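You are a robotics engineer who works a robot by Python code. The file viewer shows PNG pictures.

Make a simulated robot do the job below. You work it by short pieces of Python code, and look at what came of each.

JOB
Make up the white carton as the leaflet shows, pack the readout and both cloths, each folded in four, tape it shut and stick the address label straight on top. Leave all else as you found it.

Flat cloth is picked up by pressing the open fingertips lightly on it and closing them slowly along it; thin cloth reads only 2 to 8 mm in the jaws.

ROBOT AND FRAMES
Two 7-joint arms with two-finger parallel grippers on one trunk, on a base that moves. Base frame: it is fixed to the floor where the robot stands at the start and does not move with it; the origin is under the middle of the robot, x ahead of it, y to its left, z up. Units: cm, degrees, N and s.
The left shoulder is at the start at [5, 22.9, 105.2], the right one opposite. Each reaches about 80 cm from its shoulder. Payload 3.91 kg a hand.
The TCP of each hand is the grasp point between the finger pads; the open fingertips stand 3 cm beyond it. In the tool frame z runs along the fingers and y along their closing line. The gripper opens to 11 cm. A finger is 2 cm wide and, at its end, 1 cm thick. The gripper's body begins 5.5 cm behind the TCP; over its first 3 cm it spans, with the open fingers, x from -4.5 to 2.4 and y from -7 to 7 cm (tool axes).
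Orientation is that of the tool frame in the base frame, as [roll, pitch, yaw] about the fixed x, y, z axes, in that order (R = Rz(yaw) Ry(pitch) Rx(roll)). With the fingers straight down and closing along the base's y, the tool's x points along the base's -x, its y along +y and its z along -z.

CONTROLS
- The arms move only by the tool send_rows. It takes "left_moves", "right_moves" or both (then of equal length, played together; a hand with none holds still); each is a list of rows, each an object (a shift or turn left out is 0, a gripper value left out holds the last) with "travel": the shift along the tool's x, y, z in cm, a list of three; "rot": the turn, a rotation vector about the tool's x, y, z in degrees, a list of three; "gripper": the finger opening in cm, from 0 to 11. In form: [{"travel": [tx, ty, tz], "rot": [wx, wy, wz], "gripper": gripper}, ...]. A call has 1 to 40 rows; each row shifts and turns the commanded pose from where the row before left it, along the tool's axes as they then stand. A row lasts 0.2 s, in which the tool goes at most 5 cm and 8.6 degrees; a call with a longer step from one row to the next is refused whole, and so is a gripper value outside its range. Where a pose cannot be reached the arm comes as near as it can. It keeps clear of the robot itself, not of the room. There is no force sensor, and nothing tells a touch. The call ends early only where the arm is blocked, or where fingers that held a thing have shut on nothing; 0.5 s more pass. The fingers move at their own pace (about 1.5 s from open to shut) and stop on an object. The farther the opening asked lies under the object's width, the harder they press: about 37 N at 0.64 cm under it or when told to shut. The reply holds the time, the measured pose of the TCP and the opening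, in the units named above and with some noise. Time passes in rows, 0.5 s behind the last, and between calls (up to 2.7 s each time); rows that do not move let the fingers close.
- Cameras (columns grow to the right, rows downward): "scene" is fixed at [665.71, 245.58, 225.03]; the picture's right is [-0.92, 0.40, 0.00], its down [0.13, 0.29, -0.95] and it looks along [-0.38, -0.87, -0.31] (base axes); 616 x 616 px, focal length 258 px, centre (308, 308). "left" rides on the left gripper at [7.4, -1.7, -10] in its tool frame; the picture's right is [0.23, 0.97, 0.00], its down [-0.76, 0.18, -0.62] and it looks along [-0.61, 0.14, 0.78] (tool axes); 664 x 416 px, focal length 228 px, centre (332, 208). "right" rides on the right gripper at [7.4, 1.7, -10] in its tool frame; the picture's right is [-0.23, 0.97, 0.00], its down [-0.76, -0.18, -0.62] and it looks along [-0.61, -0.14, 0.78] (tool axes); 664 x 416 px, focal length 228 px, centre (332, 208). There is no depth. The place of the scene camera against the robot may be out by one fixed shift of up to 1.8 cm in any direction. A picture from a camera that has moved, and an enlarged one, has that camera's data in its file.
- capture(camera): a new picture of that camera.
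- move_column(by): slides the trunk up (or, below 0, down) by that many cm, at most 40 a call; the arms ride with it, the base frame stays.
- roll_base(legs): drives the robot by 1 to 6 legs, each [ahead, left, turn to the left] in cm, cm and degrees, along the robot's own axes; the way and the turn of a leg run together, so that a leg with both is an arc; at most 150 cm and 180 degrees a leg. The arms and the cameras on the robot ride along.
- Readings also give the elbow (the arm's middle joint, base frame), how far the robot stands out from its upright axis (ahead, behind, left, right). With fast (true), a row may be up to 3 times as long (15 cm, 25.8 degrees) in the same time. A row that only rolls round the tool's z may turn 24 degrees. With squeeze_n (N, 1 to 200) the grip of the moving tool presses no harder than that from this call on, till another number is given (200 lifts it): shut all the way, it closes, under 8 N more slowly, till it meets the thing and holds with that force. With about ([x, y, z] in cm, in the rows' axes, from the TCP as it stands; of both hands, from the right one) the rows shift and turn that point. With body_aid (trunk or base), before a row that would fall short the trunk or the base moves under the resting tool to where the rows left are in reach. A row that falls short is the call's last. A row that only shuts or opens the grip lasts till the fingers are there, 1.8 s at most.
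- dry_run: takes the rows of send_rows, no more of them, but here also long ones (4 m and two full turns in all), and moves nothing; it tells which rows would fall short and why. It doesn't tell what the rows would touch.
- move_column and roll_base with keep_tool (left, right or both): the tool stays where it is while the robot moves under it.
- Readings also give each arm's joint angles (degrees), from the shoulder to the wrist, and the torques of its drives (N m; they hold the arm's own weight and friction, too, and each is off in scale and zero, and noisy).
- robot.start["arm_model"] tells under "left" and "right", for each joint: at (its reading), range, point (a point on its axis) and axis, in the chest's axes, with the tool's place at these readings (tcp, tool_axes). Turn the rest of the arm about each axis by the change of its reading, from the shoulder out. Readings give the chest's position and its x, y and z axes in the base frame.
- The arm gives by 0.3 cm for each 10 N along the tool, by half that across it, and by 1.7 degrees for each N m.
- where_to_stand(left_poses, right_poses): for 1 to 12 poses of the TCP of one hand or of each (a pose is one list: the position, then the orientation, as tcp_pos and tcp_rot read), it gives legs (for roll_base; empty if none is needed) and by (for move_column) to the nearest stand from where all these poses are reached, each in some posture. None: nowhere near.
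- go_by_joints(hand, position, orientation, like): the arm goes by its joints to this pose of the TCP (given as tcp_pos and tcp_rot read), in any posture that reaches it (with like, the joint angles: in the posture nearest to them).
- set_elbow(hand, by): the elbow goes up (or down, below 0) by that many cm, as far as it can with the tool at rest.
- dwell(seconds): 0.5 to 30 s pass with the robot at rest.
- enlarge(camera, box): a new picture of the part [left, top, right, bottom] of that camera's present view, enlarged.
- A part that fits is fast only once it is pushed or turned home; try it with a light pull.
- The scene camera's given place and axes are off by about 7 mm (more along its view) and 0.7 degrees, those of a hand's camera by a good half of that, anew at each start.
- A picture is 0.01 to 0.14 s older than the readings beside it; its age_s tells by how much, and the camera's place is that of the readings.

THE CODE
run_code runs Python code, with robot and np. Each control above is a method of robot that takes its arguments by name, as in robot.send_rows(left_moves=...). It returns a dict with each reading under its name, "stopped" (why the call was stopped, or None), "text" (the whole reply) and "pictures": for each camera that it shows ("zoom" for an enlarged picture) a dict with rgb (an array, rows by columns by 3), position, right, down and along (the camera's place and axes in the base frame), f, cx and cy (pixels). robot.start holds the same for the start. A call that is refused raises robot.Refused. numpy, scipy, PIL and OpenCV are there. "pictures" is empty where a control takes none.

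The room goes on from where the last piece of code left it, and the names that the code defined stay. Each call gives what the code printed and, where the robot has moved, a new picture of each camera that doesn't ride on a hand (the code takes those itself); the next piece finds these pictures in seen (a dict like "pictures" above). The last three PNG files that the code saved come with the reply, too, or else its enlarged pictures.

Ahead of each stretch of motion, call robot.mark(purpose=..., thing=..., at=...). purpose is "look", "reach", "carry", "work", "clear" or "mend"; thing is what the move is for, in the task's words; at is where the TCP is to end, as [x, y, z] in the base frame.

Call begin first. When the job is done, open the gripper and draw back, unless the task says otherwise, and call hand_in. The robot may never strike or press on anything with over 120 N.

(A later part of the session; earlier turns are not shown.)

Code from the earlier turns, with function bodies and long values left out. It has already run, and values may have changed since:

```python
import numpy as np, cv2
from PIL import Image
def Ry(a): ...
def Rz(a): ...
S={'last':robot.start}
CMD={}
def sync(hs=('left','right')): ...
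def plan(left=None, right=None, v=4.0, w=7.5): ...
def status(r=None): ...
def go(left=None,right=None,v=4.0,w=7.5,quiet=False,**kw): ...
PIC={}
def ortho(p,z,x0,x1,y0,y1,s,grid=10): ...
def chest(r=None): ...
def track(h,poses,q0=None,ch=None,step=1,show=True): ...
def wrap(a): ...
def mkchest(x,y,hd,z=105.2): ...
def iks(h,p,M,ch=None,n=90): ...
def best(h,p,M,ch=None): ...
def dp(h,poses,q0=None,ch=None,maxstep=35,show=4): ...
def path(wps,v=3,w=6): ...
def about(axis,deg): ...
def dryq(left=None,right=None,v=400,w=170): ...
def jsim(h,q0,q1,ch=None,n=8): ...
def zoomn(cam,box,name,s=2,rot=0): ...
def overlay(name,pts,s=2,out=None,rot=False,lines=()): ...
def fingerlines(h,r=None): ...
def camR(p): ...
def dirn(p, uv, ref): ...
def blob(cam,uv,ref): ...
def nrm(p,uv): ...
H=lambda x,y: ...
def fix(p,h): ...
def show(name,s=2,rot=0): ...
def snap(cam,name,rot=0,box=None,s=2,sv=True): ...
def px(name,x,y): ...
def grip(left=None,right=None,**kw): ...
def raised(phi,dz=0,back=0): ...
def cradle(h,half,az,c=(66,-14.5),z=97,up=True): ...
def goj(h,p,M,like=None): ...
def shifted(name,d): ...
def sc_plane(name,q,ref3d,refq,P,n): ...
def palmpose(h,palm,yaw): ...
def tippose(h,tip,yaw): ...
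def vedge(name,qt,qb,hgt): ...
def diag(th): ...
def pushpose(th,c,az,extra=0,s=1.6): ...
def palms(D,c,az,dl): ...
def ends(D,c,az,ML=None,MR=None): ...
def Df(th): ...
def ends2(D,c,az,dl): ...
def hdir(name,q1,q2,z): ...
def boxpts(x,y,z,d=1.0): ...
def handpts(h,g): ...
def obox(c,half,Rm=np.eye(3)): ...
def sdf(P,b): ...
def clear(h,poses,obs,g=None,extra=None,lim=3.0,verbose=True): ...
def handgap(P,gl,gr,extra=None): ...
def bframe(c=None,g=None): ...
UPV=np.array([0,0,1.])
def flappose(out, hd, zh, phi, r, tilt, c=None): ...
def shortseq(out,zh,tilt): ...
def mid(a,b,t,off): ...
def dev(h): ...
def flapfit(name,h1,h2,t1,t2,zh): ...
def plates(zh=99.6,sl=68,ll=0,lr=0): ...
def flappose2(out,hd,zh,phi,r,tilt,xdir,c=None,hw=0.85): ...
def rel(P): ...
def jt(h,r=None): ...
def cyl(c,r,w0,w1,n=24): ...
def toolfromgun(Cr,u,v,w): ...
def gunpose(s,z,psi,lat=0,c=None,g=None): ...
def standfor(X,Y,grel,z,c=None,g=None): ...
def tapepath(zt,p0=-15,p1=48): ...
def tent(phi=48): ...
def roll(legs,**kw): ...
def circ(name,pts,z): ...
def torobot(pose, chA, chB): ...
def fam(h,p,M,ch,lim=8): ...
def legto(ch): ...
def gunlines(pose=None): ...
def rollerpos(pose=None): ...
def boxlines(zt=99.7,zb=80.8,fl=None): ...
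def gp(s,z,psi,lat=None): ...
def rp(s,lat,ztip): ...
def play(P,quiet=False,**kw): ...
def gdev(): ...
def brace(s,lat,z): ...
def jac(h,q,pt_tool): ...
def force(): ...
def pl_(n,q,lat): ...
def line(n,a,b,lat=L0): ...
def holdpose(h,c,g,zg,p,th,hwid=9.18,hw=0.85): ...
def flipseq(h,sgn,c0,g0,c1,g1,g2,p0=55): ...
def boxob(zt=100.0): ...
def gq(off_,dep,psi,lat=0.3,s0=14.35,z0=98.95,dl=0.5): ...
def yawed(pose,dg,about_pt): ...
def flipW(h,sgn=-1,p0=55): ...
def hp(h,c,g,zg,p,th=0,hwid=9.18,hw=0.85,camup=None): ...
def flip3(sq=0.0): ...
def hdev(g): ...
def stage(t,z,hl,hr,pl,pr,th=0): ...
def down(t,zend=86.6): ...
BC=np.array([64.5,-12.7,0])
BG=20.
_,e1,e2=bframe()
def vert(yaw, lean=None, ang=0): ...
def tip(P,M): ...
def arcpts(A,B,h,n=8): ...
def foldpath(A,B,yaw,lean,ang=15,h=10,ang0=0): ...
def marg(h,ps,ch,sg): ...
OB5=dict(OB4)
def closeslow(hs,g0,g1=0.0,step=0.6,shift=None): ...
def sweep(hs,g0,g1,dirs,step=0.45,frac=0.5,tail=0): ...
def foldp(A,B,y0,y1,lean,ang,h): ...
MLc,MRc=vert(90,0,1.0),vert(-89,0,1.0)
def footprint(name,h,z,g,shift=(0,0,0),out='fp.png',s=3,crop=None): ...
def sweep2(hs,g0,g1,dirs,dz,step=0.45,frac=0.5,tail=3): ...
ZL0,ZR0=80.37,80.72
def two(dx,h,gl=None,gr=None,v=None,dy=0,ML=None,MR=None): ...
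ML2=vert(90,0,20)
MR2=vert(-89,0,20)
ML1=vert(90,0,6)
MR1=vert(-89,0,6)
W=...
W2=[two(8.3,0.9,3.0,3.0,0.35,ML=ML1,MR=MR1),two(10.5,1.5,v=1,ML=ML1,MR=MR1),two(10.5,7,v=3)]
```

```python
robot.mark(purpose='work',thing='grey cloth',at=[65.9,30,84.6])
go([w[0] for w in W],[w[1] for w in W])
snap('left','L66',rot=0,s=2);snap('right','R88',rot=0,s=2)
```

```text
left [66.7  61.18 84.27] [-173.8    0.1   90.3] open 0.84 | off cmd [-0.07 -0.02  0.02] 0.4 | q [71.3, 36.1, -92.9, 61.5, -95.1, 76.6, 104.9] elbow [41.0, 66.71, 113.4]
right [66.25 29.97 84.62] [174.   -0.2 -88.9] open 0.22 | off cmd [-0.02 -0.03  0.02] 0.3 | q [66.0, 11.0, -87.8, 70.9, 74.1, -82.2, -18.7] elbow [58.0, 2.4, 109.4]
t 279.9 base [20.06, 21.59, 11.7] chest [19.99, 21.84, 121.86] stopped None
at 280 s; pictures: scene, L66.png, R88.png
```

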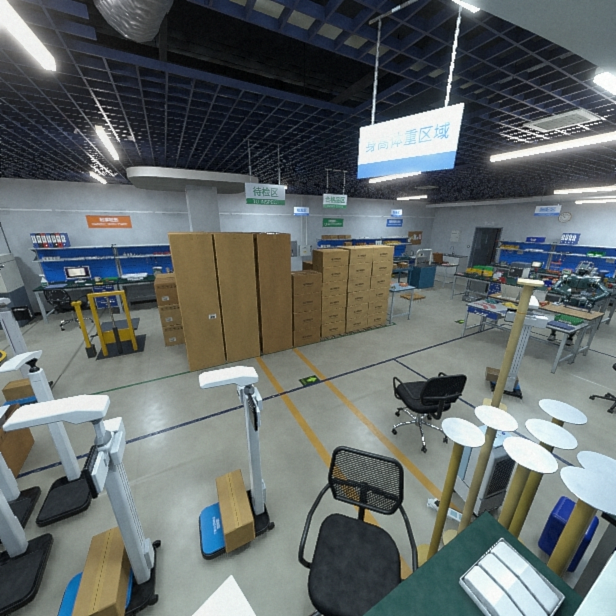

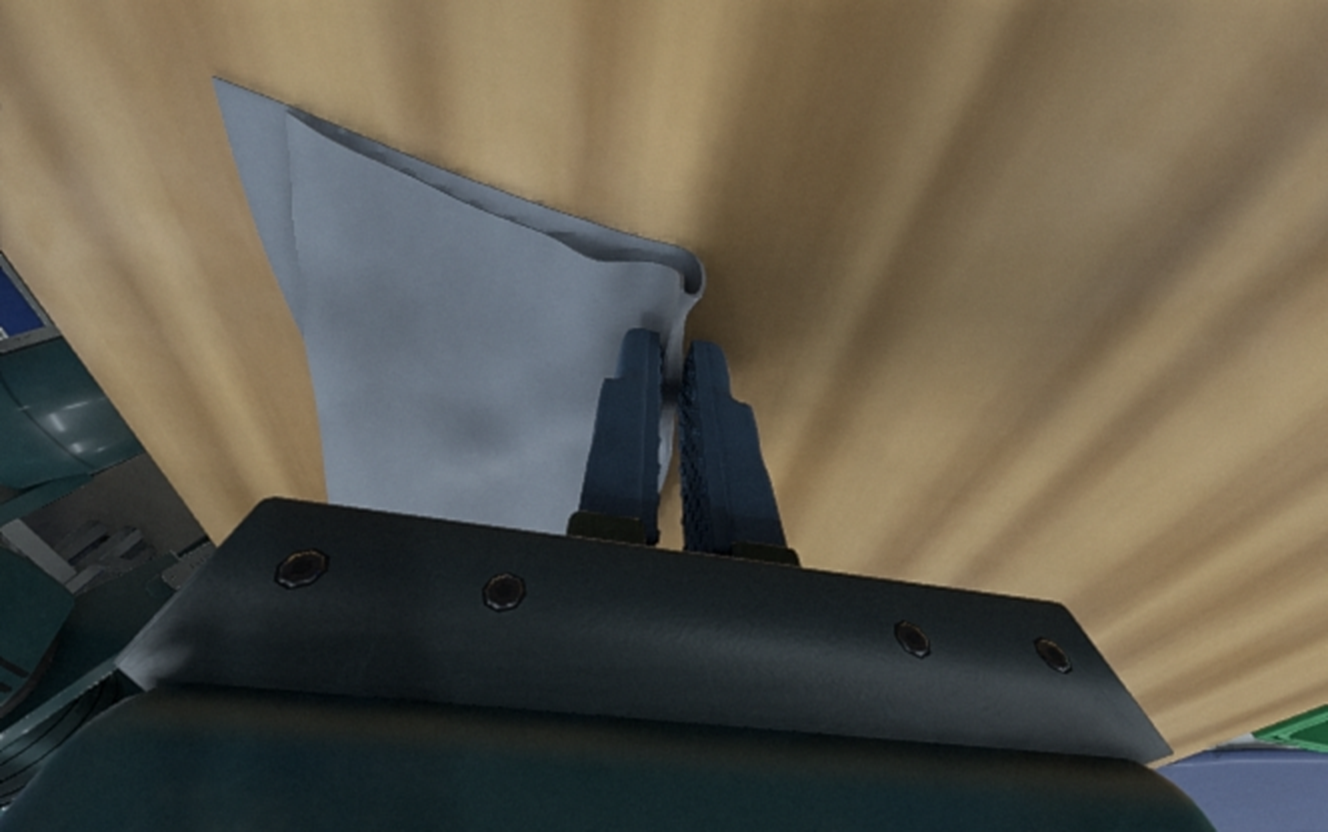

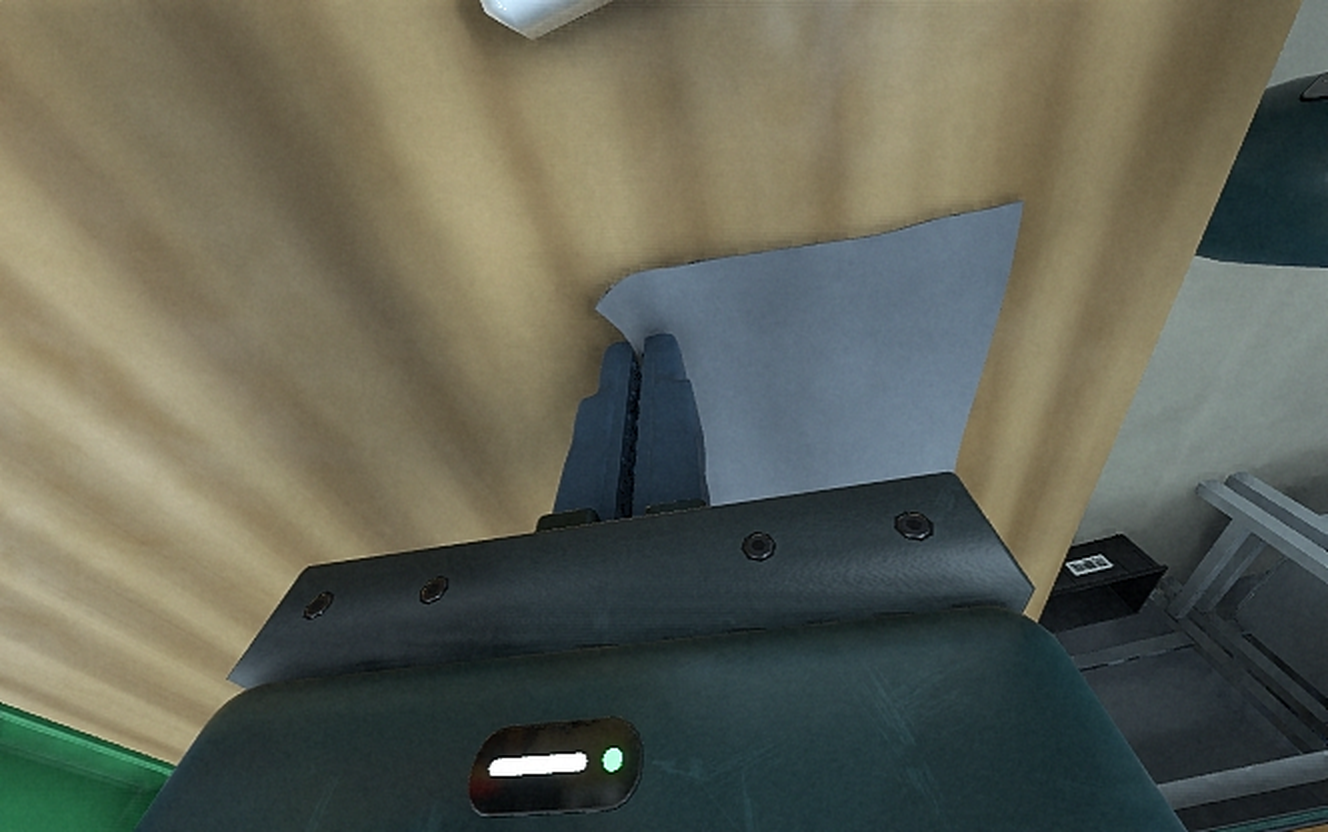

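```python
MRm=vert(0)
WL=[w[0] for w in W2[:2]]+[tip([67,63,ZL0+7],MLc)+(None,3),tip([56,70,ZL0+20],vert(90,90,15))+(None,4)]
WR=[w[1] for w in W2[:2]]+[tip([67,32,ZR0+7],vert(-75))+(None,3),tip([60,45.6,ZR0+11],MRm)+(5.0,4)]
dryq(WL,WR)
P=plan(WL,WR);print(len(P['left']));handgap(P,3,5)
```

```text
DRY: every row is in reach
20
hand to hand (15.6, 17)
at 280 s; pictures: scene
```

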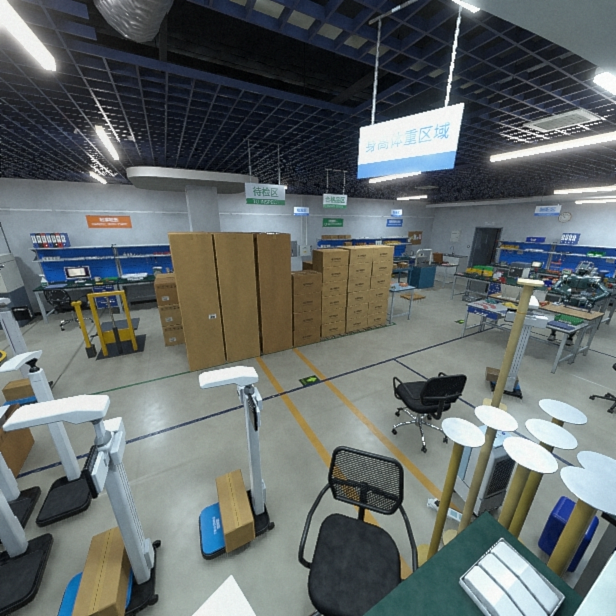

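```python
def inbox(s,t,h,M,z0=81.2): return tip(BC+e1*s+e2*t+UPV*(z0+h),M)
MBx=vert(BG-90,BG+90,8)
ex=[tip([60,45.6,ZR0],MRm)+(None,),tip([60,45.6,ZR0+22],MRm)+(None,),tip([58,15,ZR0+38],vert(-40))+(None,),inbox(-9,0,38,MBx)+(None,),inbox(-10,0,18,MBx)+(None,),inbox(6,0,1,MBx)+(None,)]
dryq(None,WR+ex)
```

```text
DRY: right hand would fall short: row 18, 19 (row 18: joint 1, 6 at its end (1 is at the shoulder); short by 6.6 cm and 6.0 degrees; another posture of the arm reaches the last pose; with body_aid the robot looks for a place from which the rows are in reach)
at 280 s; pictures: scene
```

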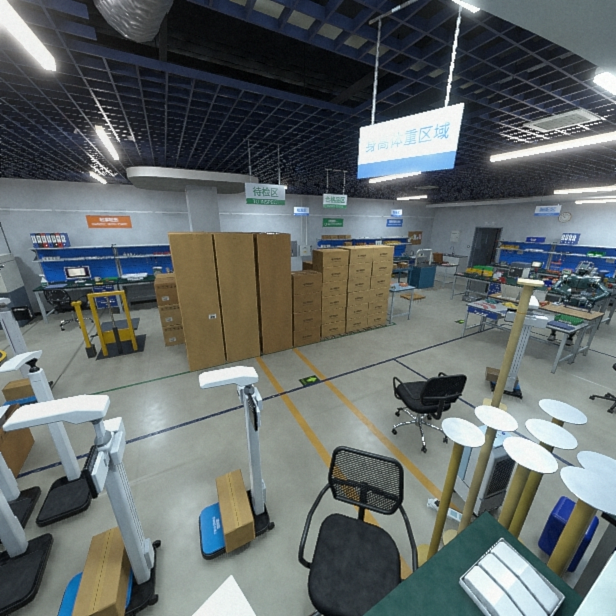

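```python
def lb(yaw,a,side=0):
    M=vert(yaw,yaw-90,a)
    if side: M=about(np.cross(UPV,Rz(yaw+180)@[1,0,0]),side)@M
    return M
ex=[tip([60,45.6,ZR0],MRm)+(None,),tip([60,45.6,ZR0+22],MRm)+(None,),tip([64,20,ZR0+38],lb(-45,30))+(None,),inbox(8,0,39,lb(BG-90,30))+(None,),inbox(9,0,19,lb(BG-90,15))+(None,),inbox(-6,0,1,lb(BG-90,0,8))+(None,)]
dryq(None,WR+ex)
```

```text
DRY: every row is in reach
at 280 s; pictures: scene
```

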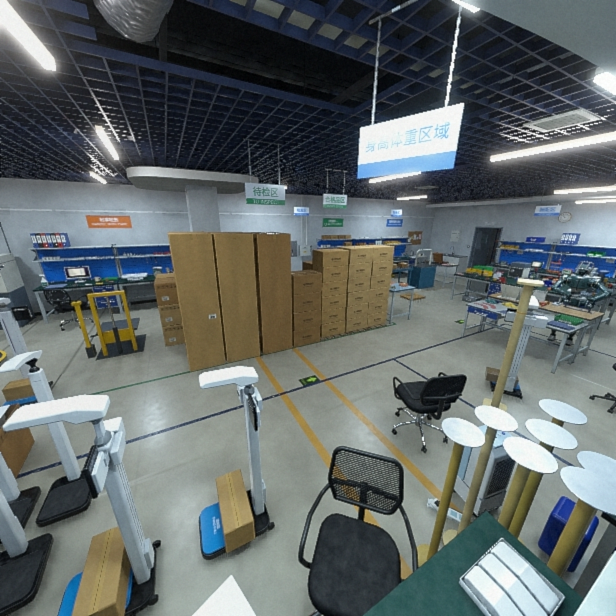

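```python
robot.mark(purpose='clear',thing='grey cloth',at=[69.4,30,85.2])
go(WL[:2],WR[:2],quiet=True)
robot.mark(purpose='reach',thing='grey cloth',at=[60,45.6,94.7])
go(WL[2:],WR[2:])
snap('left','L67',rot=0,s=2);p=snap('right','R89',rot=180,s=2)
Image.fromarray(ortho(PIC['R89'],80.9,42,78,20,72,24,5)).save('o.png')
```

```text
left [ 55.94  70.73 103.29] [-180.    14.9   90.2] open 3.04 | off cmd [-0.06 -0.05  0.02] 0.2 | q [82.5, 71.0, -80.9, 87.3, -77.7, 90.8, 94.7] elbow [25.91, 75.79, 120.7]
right [59.96 45.57 94.71] [179.9  -0.1   0. ] open 5.02 | off cmd [-0.04 -0.03 -0.01] 0.1 | q [78.4, -14.4, -90.5, 59.4, 79.0, -86.4, -93.9] elbow [55.9, 15.89, 115.99]
t 285.1 base [20.06, 21.59, 11.7] chest [20.0, 21.85, 121.94] stopped None
at 285 s; pictures: scene, L67.png, R89.png, o.png
```

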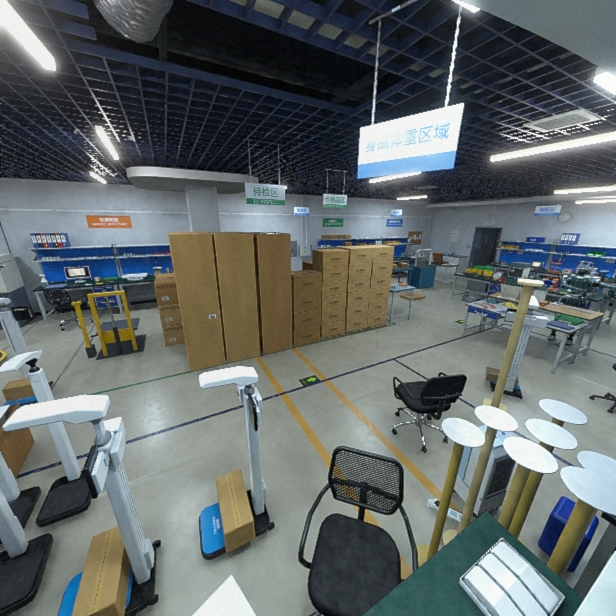

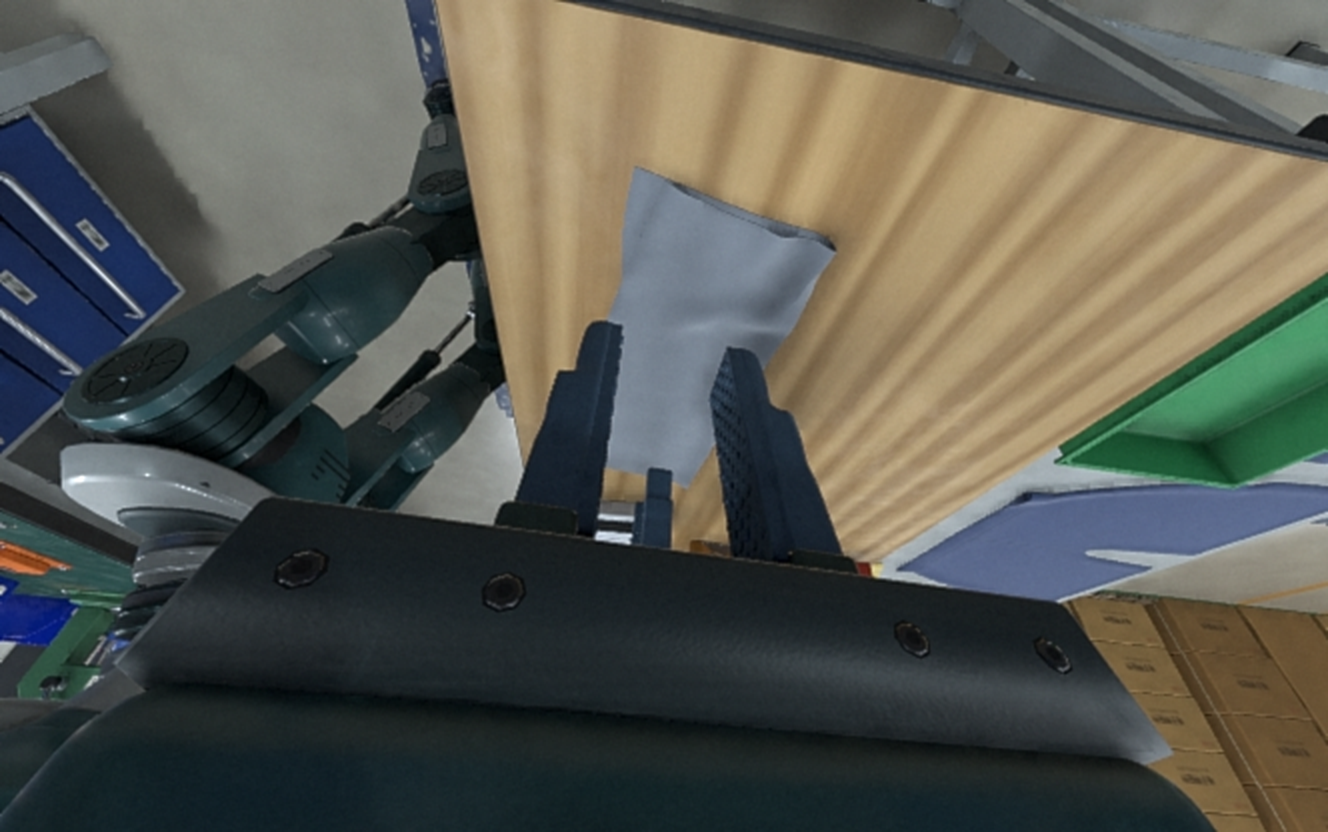

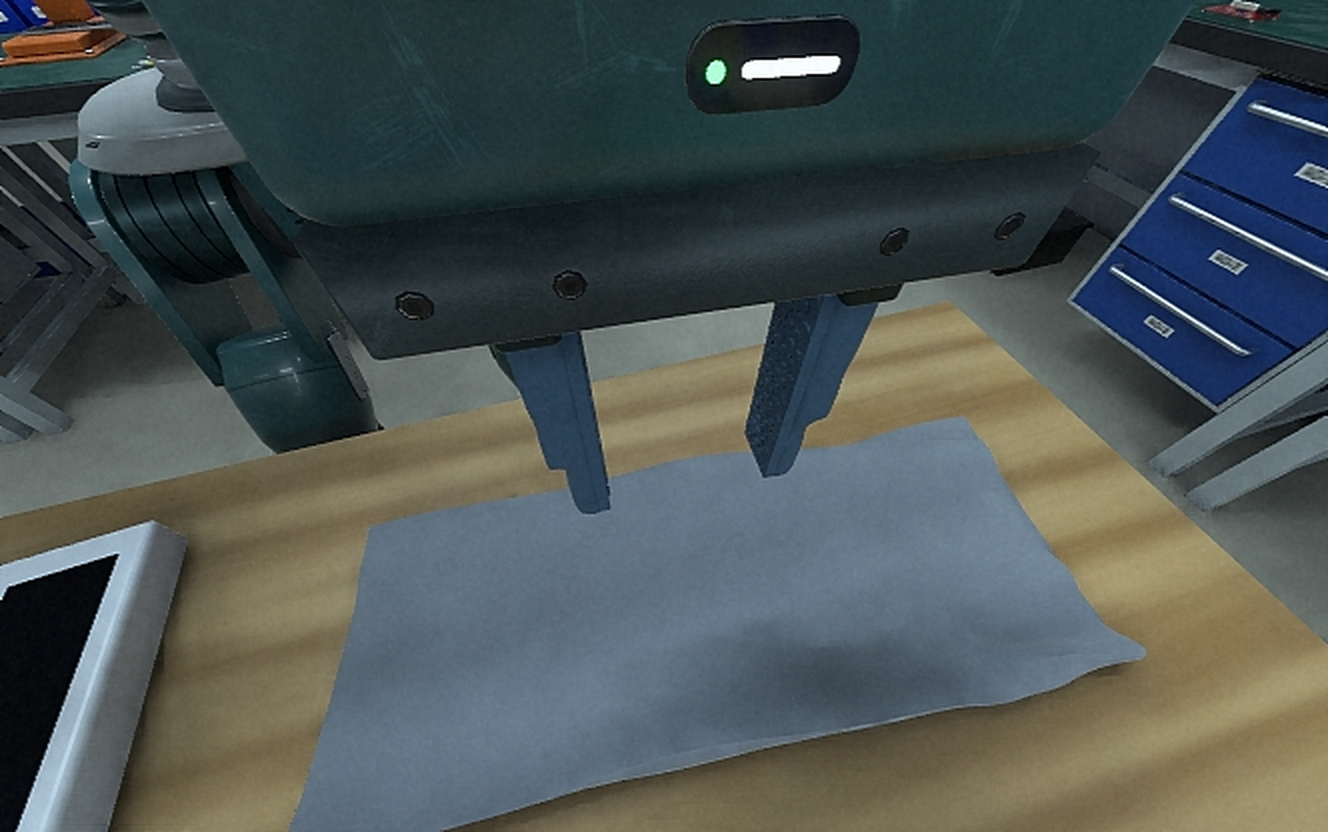

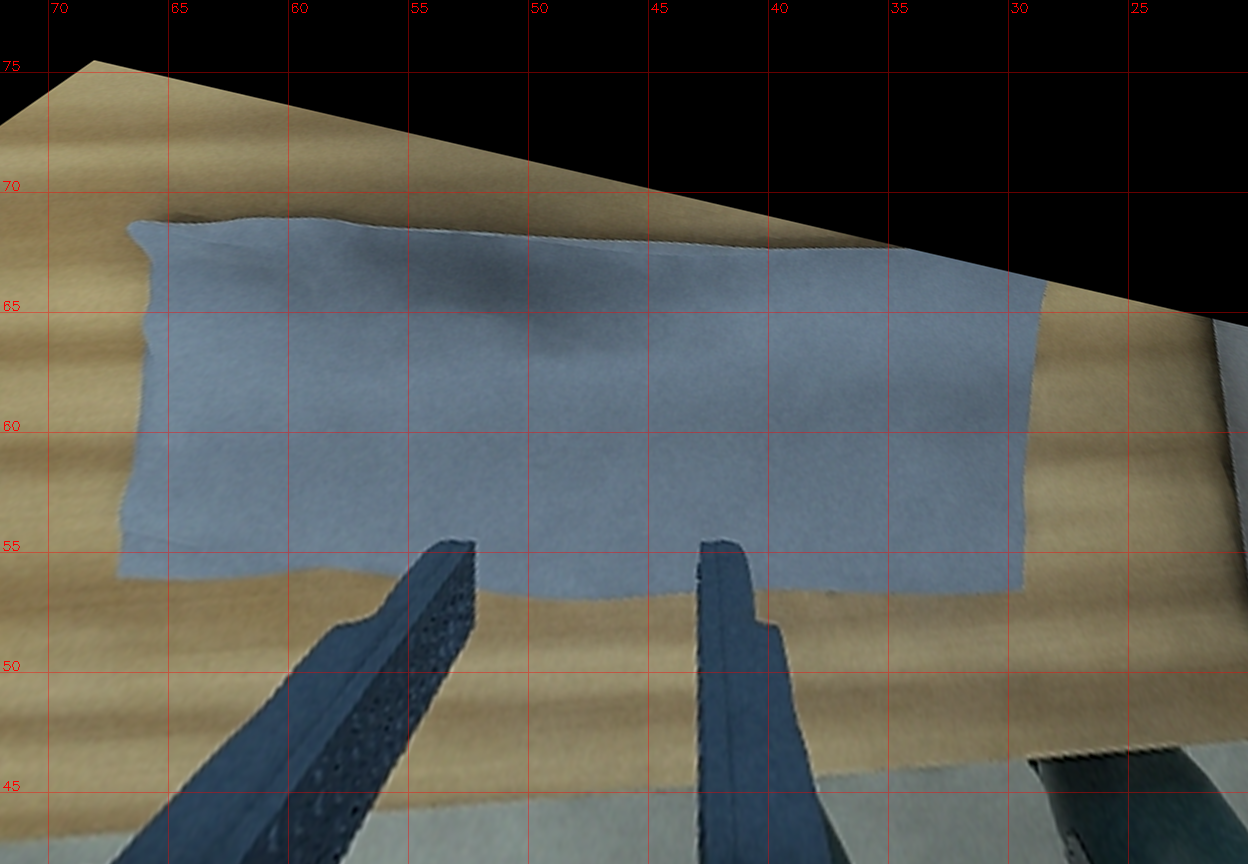

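```python
MRm=vert(1)
robot.mark(purpose='reach',thing='grey cloth',at=[60.8,47.3,86.7])
go(right=[tip([60.8,47.3,ZR0+3],MRm)+(6.4,)],v=2.5)
snap('right','R90',rot=180,s=2)
Image.fromarray(ortho(PIC['R90'],80.9,42,78,20,72,24,5)).save('o.png')
```

```text
left [ 55.94  70.74 103.29] [-179.9   14.9   90.2] open 3.04 | off cmd [-0.06 -0.04  0.02] 0.2 | q [82.6, 71.0, -80.9, 87.3, -77.7, 90.9, 94.7] elbow [25.91, 75.79, 120.7]
right [60.74 47.23 86.66] [179.9   0.    0.7] open 6.4 | off cmd [-0.06 -0.07 -0.06] 0.3 | q [69.8, -22.1, -94.1, 41.1, 74.8, -78.6, -103.4] elbow [52.39, 19.1, 112.19]
t 286.4 base [20.06, 21.59, 11.7] chest [19.99, 21.86, 121.94] stopped None
at 286 s; pictures: scene, R90.png, o.png
```

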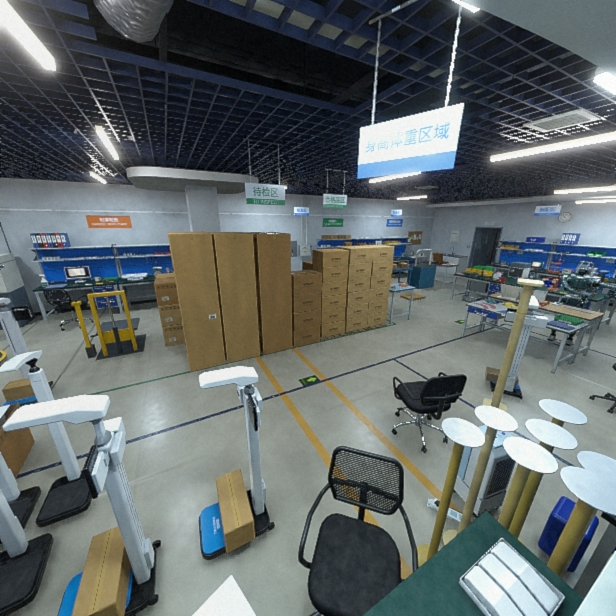

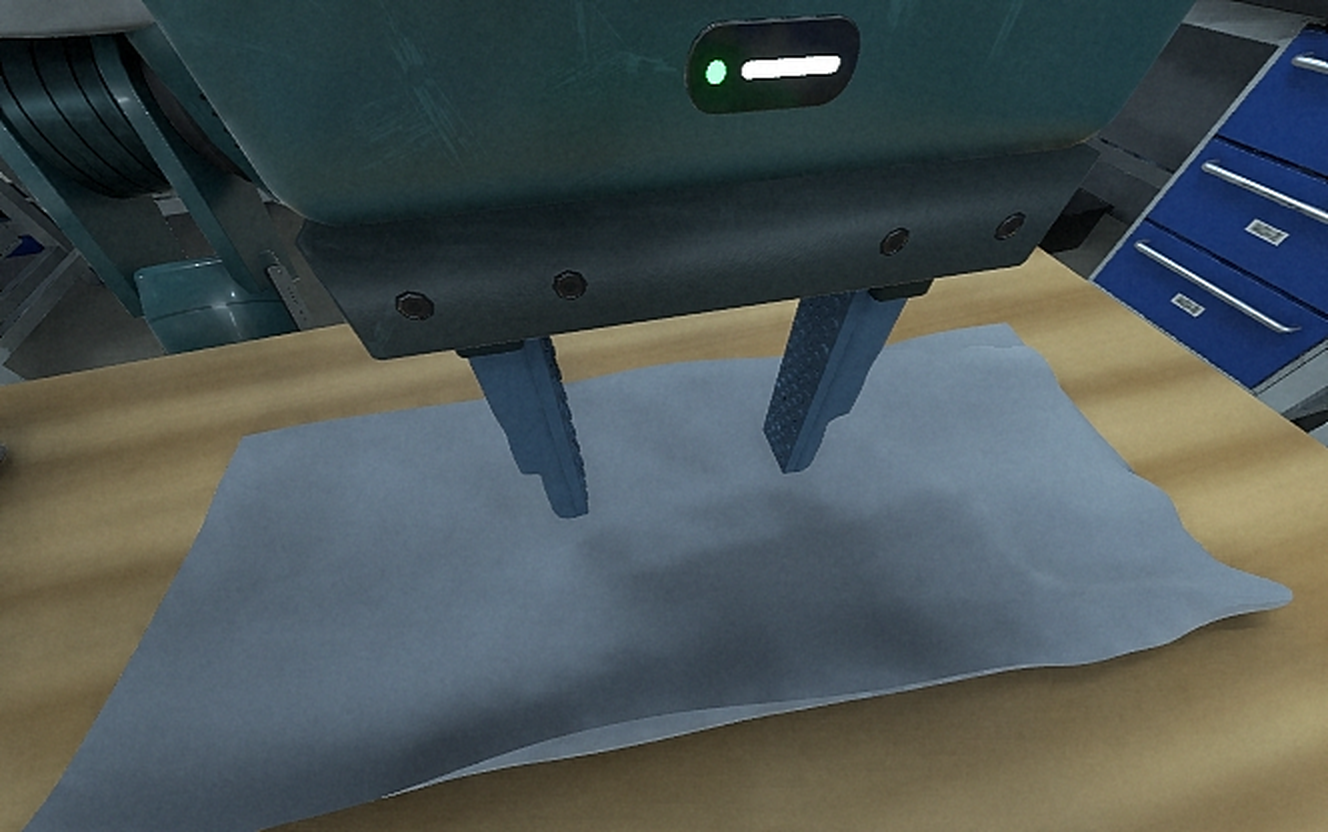

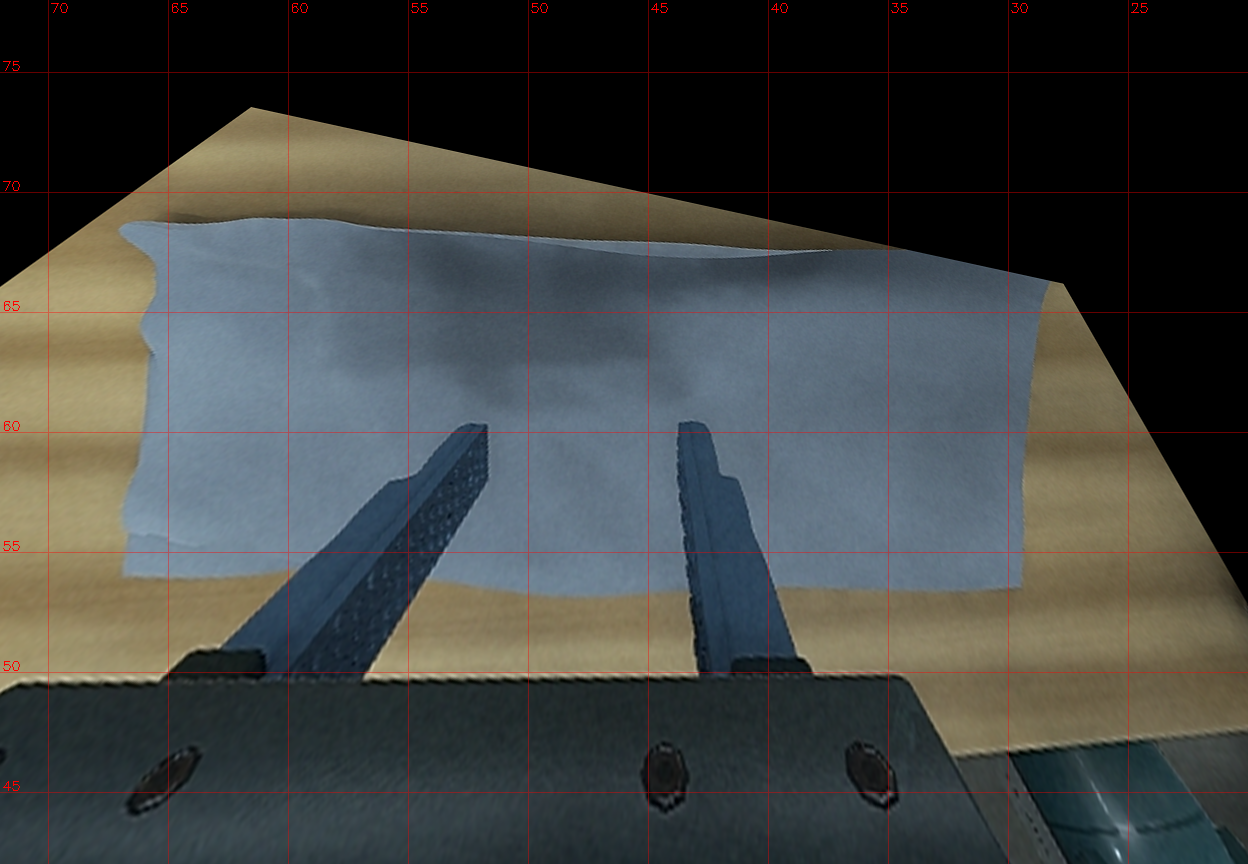

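```python
MRm=vert(-3.5)
robot.mark(purpose='reach',thing='grey cloth',at=[60.8,47.55,83.7])
go(right=[tip([60.8,47.6,81.5],MRm)+(None,1.5),tip([60.8,47.6,80.72],MRm)+(None,0.5)])
print(dev('right'))
```

```text
SHORT [('right', '2', ' (row 2: joint 2 at its end (1 is at the shoulder); short by 0.6 cm and 1.0 degrees)')] of 4
left [ 55.94  70.72 103.27] [-179.9   14.9   90.2] open 3.04 | off cmd [-0.06 -0.06  0.  ] 0.2 | q [82.6, 70.9, -80.9, 87.3, -77.7, 90.9, 94.7] elbow [25.91, 75.79, 120.7]
right [60.76 47.34 85.08] [179.9   0.1  -2.4] open 6.4 | off cmd [-0.04 -0.26  0.58] 1.1 | q [66.7, -23.6, -91.5, 37.3, 70.5, -78.1, -102.4] elbow [51.5, 19.59, 110.9]
t 287.1 base [20.06, 21.59, 11.7] chest [19.99, 21.84, 121.92] stopped None
[-0.04 -0.26  0.58]
at 287 s; pictures: scene
```

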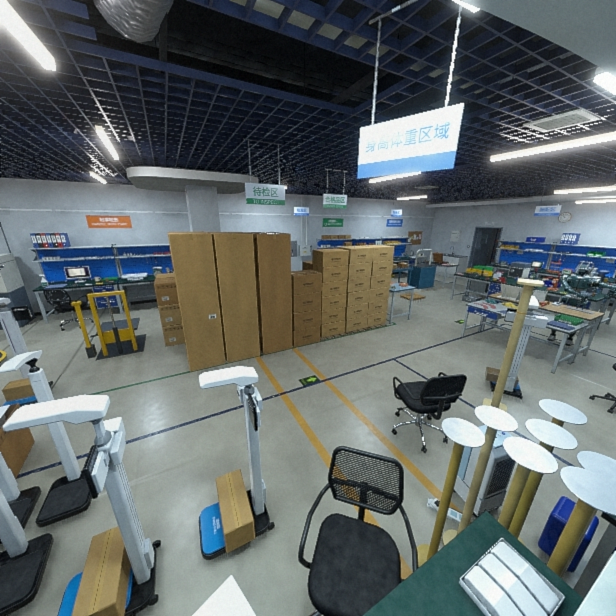

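```python
r=robot.move_column(by=-4,keep_tool='right');S['last']=r;sync();status()
dryq(None,[tip([60.8,47.6,81.5],MRm)+(None,1.5),tip([60.8,47.6,80.5],MRm)+(None,0.5)])
```

```text
left [55.94 70.74 99.34] [-179.9   14.9   90.2] open 3.04 | off cmd [0. 0. 0.] 0.0 | q [85.1, 71.1, -84.1, 87.3, -76.8, 90.1, 94.5] elbow [25.9, 75.8, 117.19]
right [60.76 47.34 85.17] [179.9   0.   -2.4] open 6.4 | off cmd [0. 0. 0.] 0.0 | q [70.7, -21.0, -89.5, 44.5, 72.0, -82.6, -99.1] elbow [53.01, 18.7, 108.69]
t 288.4 base [20.06, 21.59, 11.7] chest [19.98, 21.84, 117.97] stopped None
DRY: every row is in reach
at 288 s; pictures: scene
```

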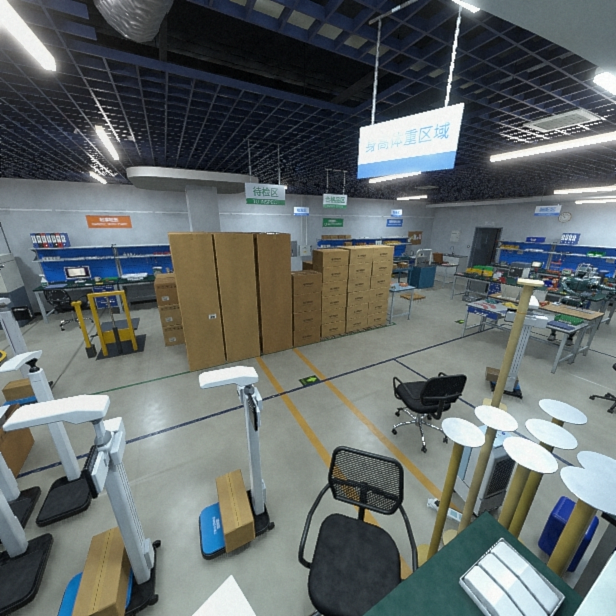

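```python
go(right=[tip([60.8,47.6,80.72],MRm)+(None,0.5)])
print(dev('right'))
```

```text
left [55.93 70.73 99.32] [-179.9   14.9   90.2] open 3.04 | off cmd [-0.01 -0.01 -0.02] 0.0 | q [85.0, 71.1, -84.1, 87.3, -76.8, 90.0, 94.5] elbow [25.9, 75.8, 117.19]
right [60.78 47.65 83.73] [180.    0.1  -3.4] open 6.4 | off cmd [-0.02  0.05  0.01] 0.1 | q [69.2, -22.7, -89.9, 40.6, 71.3, -80.9, -99.9] elbow [52.18, 19.29, 108.1]
t 289.4 base [20.06, 21.59, 11.7] chest [19.98, 21.83, 117.99] stopped None
[-0.02  0.05  0.01]
at 289 s; pictures: scene
```

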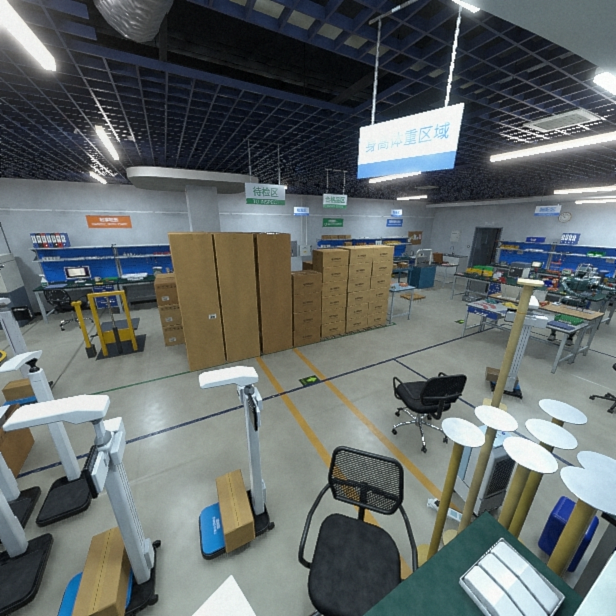

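```python
def touch(hs,target=0.16,maxd=0.9,base=None):
    base=base or {h:0 for h in hs};tot={h:0 for h in hs}
    for i in range(5):
        W={}
        for h in hs:
            d=dev(h)[2]-base[h]
            if d<target-0.04 and tot[h]<maxd:
                st=(target-d) if d>0.05 else 0.22
                W[h]=[(CMD[h][0]-UPV*st,CMD[h][1],None)];tot[h]+=st
        if not W: break
        go(**W,quiet=True)
        print({h:(round(CMD[h][0][2]-3,2),dev(h).round(2)) for h in hs})
touch(['right'])
snap('right','R91',rot=180,s=2)
```

```text
{'right': (np.float64(80.5), array([-0.02,  0.06,  0.21]))}
at 290 s; pictures: scene, R91.png
```

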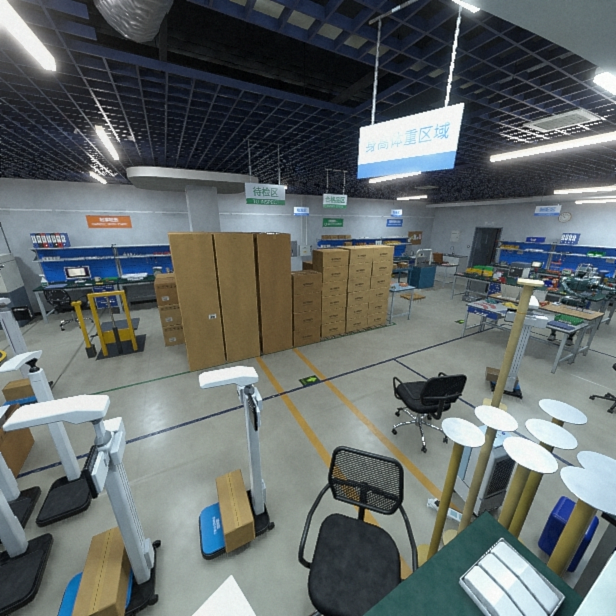

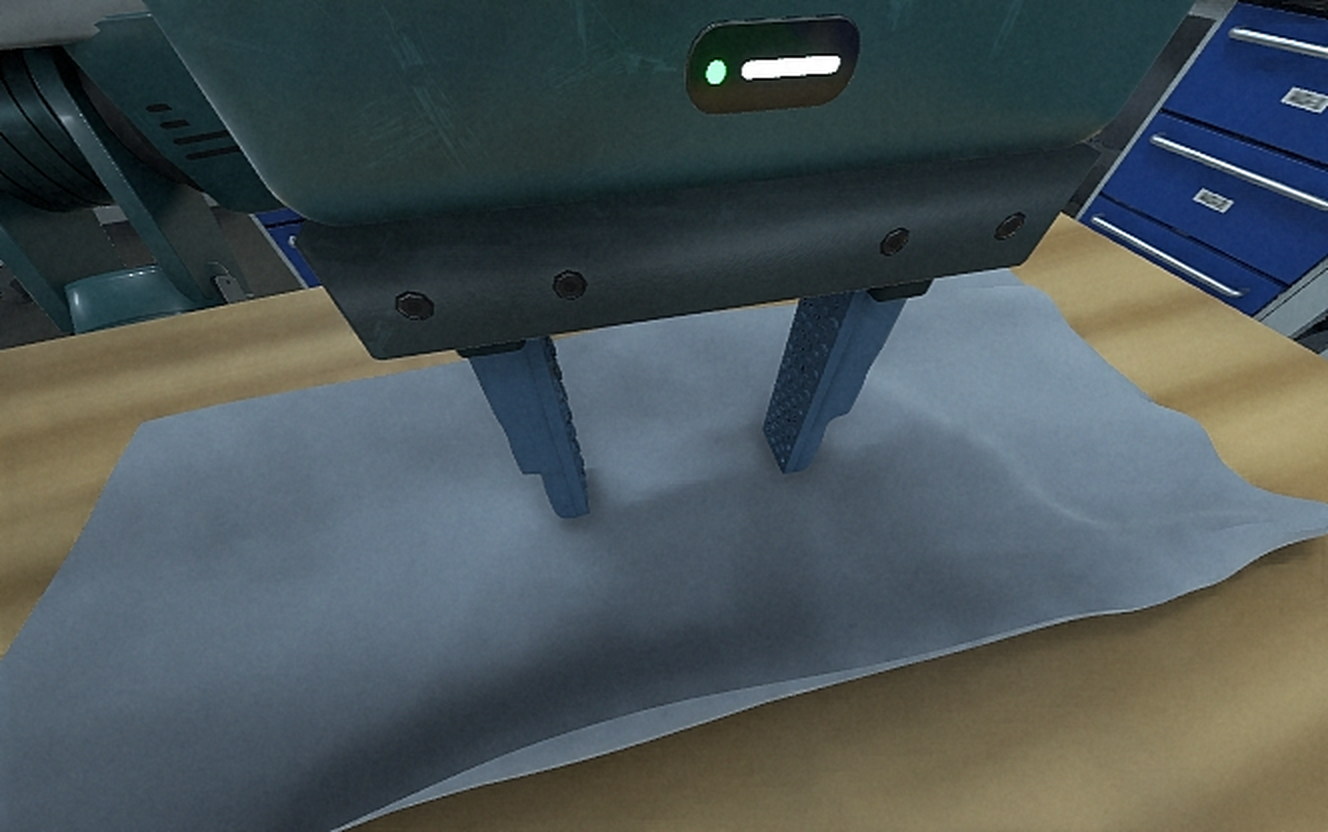

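```python
robot.mark(purpose='work',thing='grey cloth',at=[60.8,47.6,83.6])
sweep2(['right'],6.4,3.2,{'right':[-0.1,0,0]},{'right':0.03},tail=1)
snap('right','R92',rot=180,s=2);snap('left','L68',rot=0,s=2)
Image.fromarray(ortho(PIC['R92'],80.85,42,78,20,72,24,5)).save('o.png')
```

```text
left [55.91 70.73 99.33] [-179.9   14.9   90.2] open 3.04 | off cmd [-0.03 -0.01 -0.01] 0.0 | q [85.0, 71.1, -84.1, 87.3, -76.8, 90.0, 94.5] elbow [25.9, 75.8, 117.19]
right [60.65 47.76 83.67] [-179.3    0.    -3.6] open 3.04 | off cmd [0.01 0.16 0.14] 0.7 | q [69.0, -22.2, -89.8, 41.7, 70.9, -80.3, -99.1] elbow [52.3, 19.09, 108.02]
t 293.4 base [20.06, 21.59, 11.7] chest [19.95, 21.82, 117.98] stopped None
at 293 s; pictures: scene, R92.png, L68.png, o.png
```

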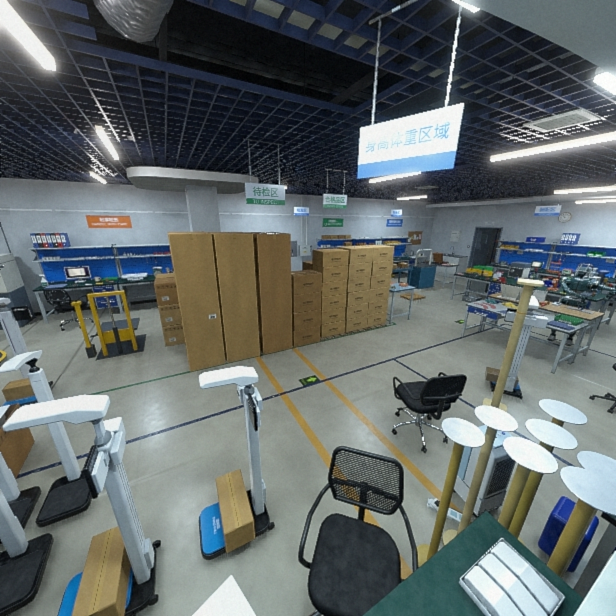

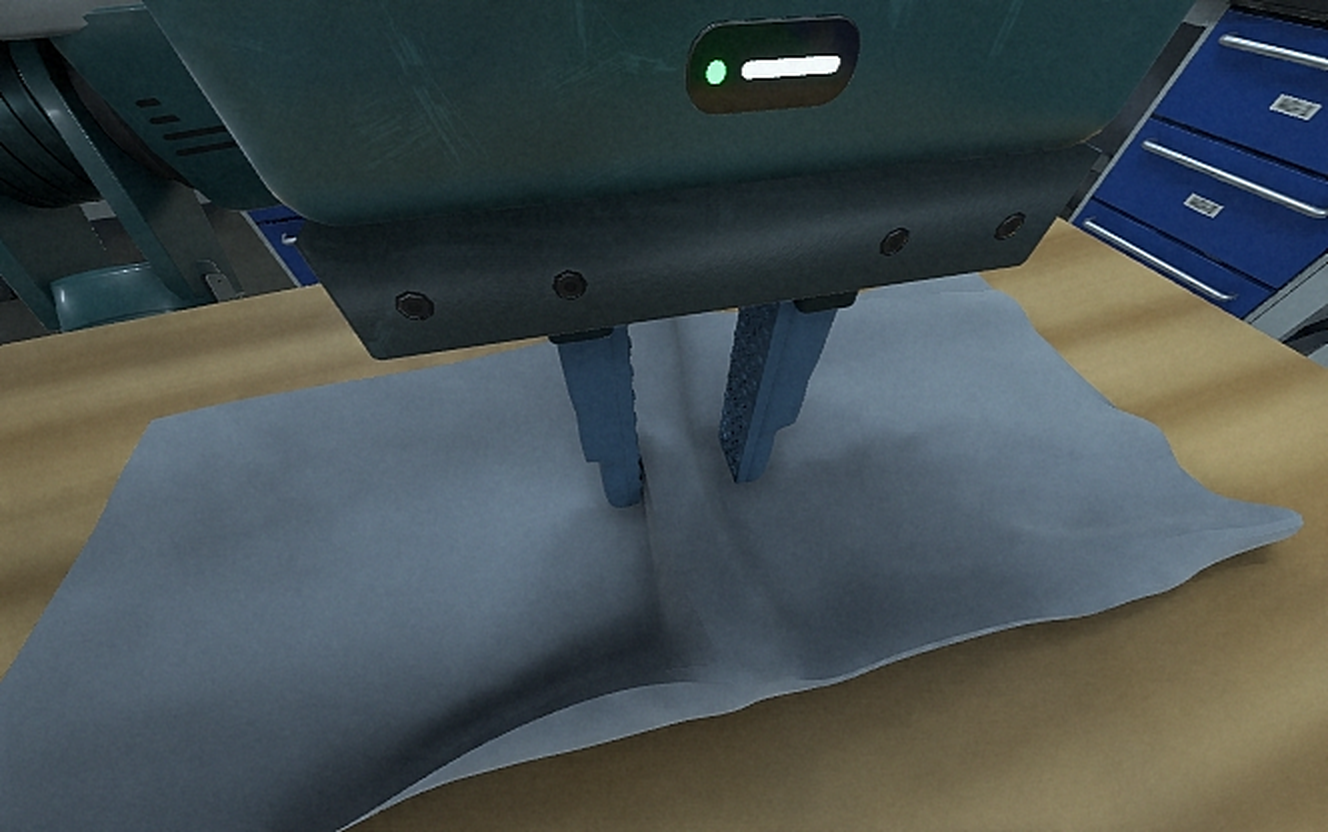

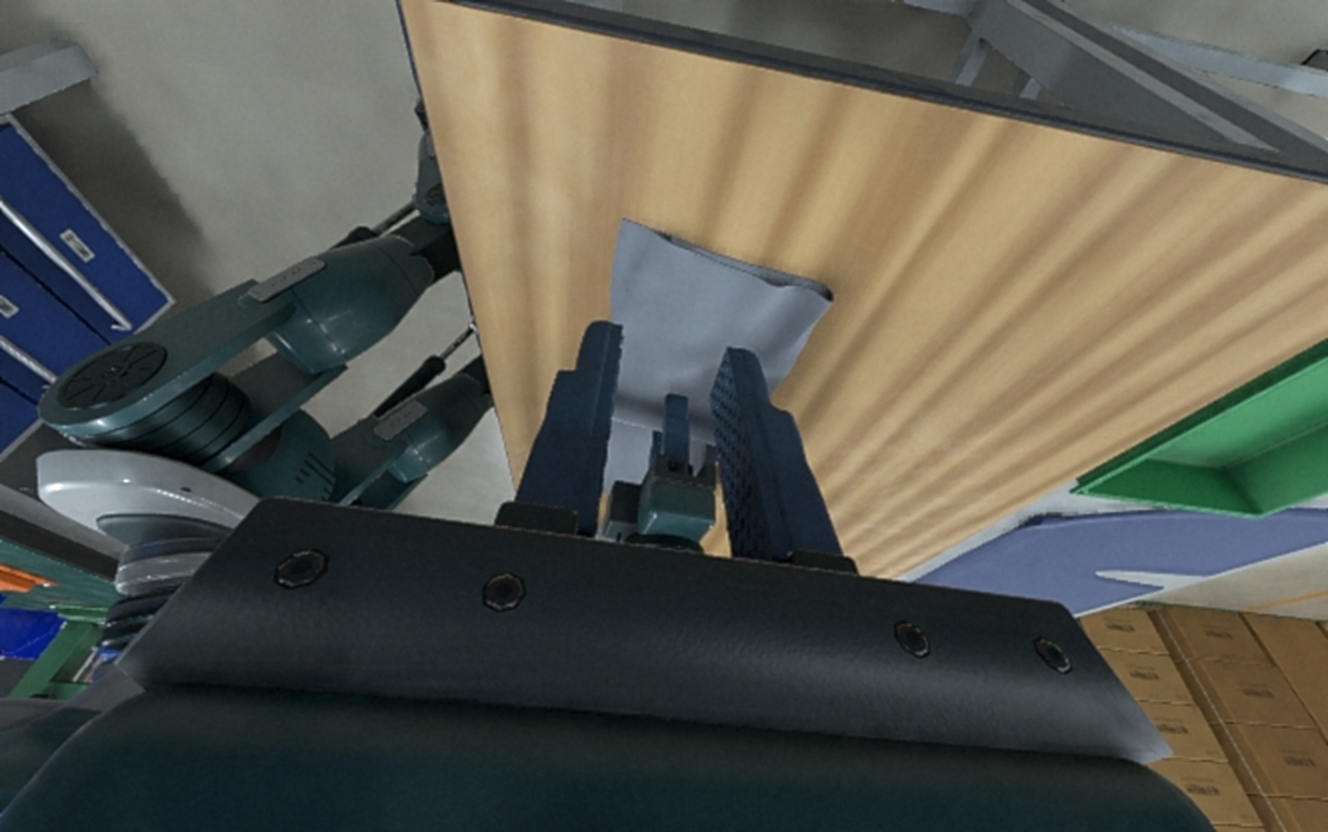

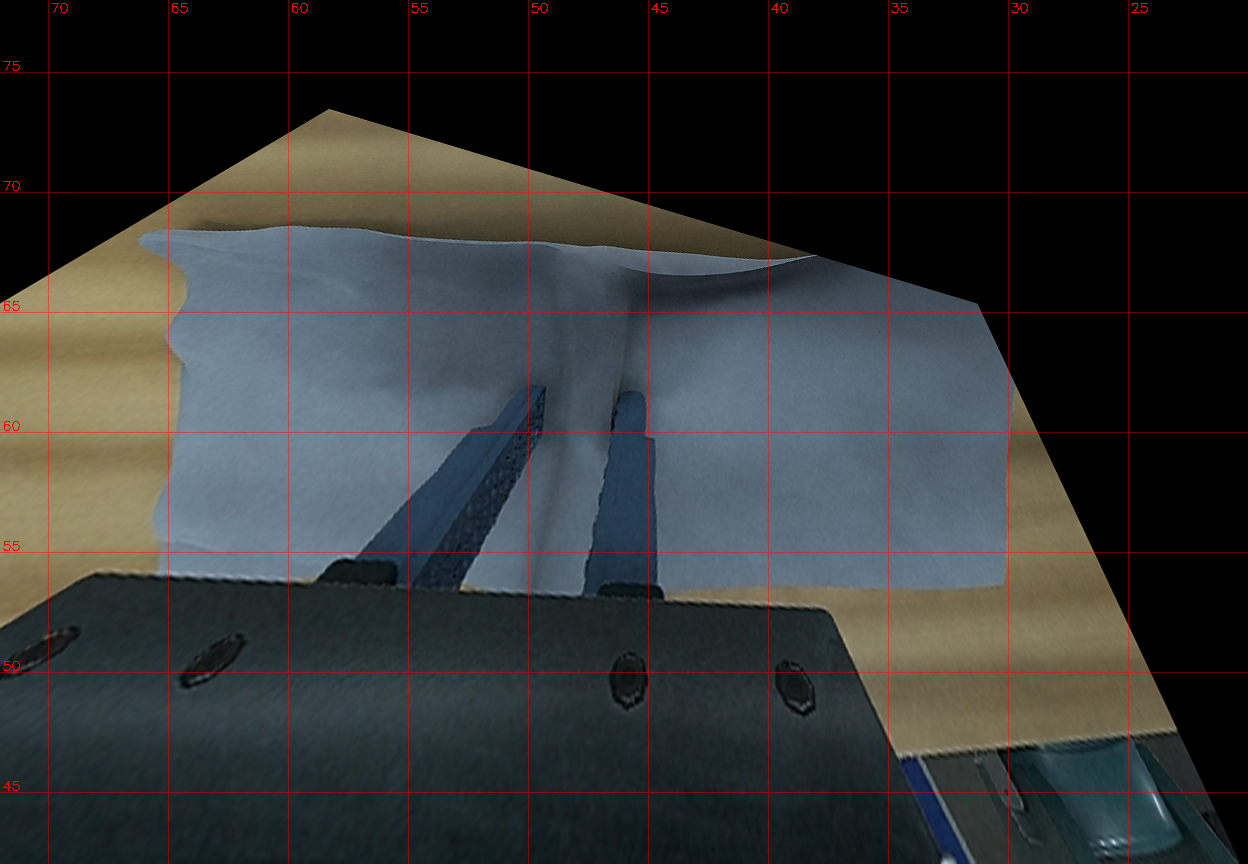

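```python
sweep2(['right'],3.2,0.3,{'right':[-0.1,0,0]},{'right':0.0},tail=2)
p0=CMD['right'][0].copy()
go(right=[(p0+UPV*0.5,MRm,0,0.2),(p0+UPV*6,MRm,None,1.5)])
snap('right','R93',rot=180,s=2);snap('left','L69',rot=0,s=2);snap('scene','Sz',box=[555,280,616,341],s=2)
```

```text
left [55.91 70.71 99.34] [-179.9   14.8   90.2] open 3.04 | off cmd [-0.03 -0.03  0.  ] 0.1 | q [85.0, 71.1, -84.1, 87.3, -76.8, 90.0, 94.5] elbow [25.91, 75.8, 117.1]
right [60.52 47.57 83.69] [-179.7   -0.2   -3.6] open 0.9 | off cmd [ 0.03 -0.03  0.16] 0.4 | q [68.9, -21.9, -89.9, 42.5, 70.6, -80.8, -98.5] elbow [52.38, 19.01, 107.9]
t 296.4 base [20.06, 21.59, 11.7] chest [19.95, 21.8, 117.98] stopped None
left [55.93 70.74 99.31] [-179.9   14.9   90.2] open 3.04 | off cmd [-0.01  0.   -0.03] 0.0 | q [85.0, 71.1, -84.1, 87.3, -76.8, 90.0, 94.5] elbow [25.91, 75.8, 117.1]
right [60.48 47.55 89.49] [-179.7   -0.1   -3.6] open 0.33 | off cmd [-0.02 -0.05 -0.04] 0.3 | q [74.1, -19.6, -85.7, 49.9, 72.3, -87.3, -95.2] elbow [53.99, 18.1, 110.29]
t 298.2 base [20.06, 21.59, 11.7] chest [19.98, 21.84, 117.98] stopped None
at 298 s; pictures: scene, R93.png, L69.png, Sz.png
```

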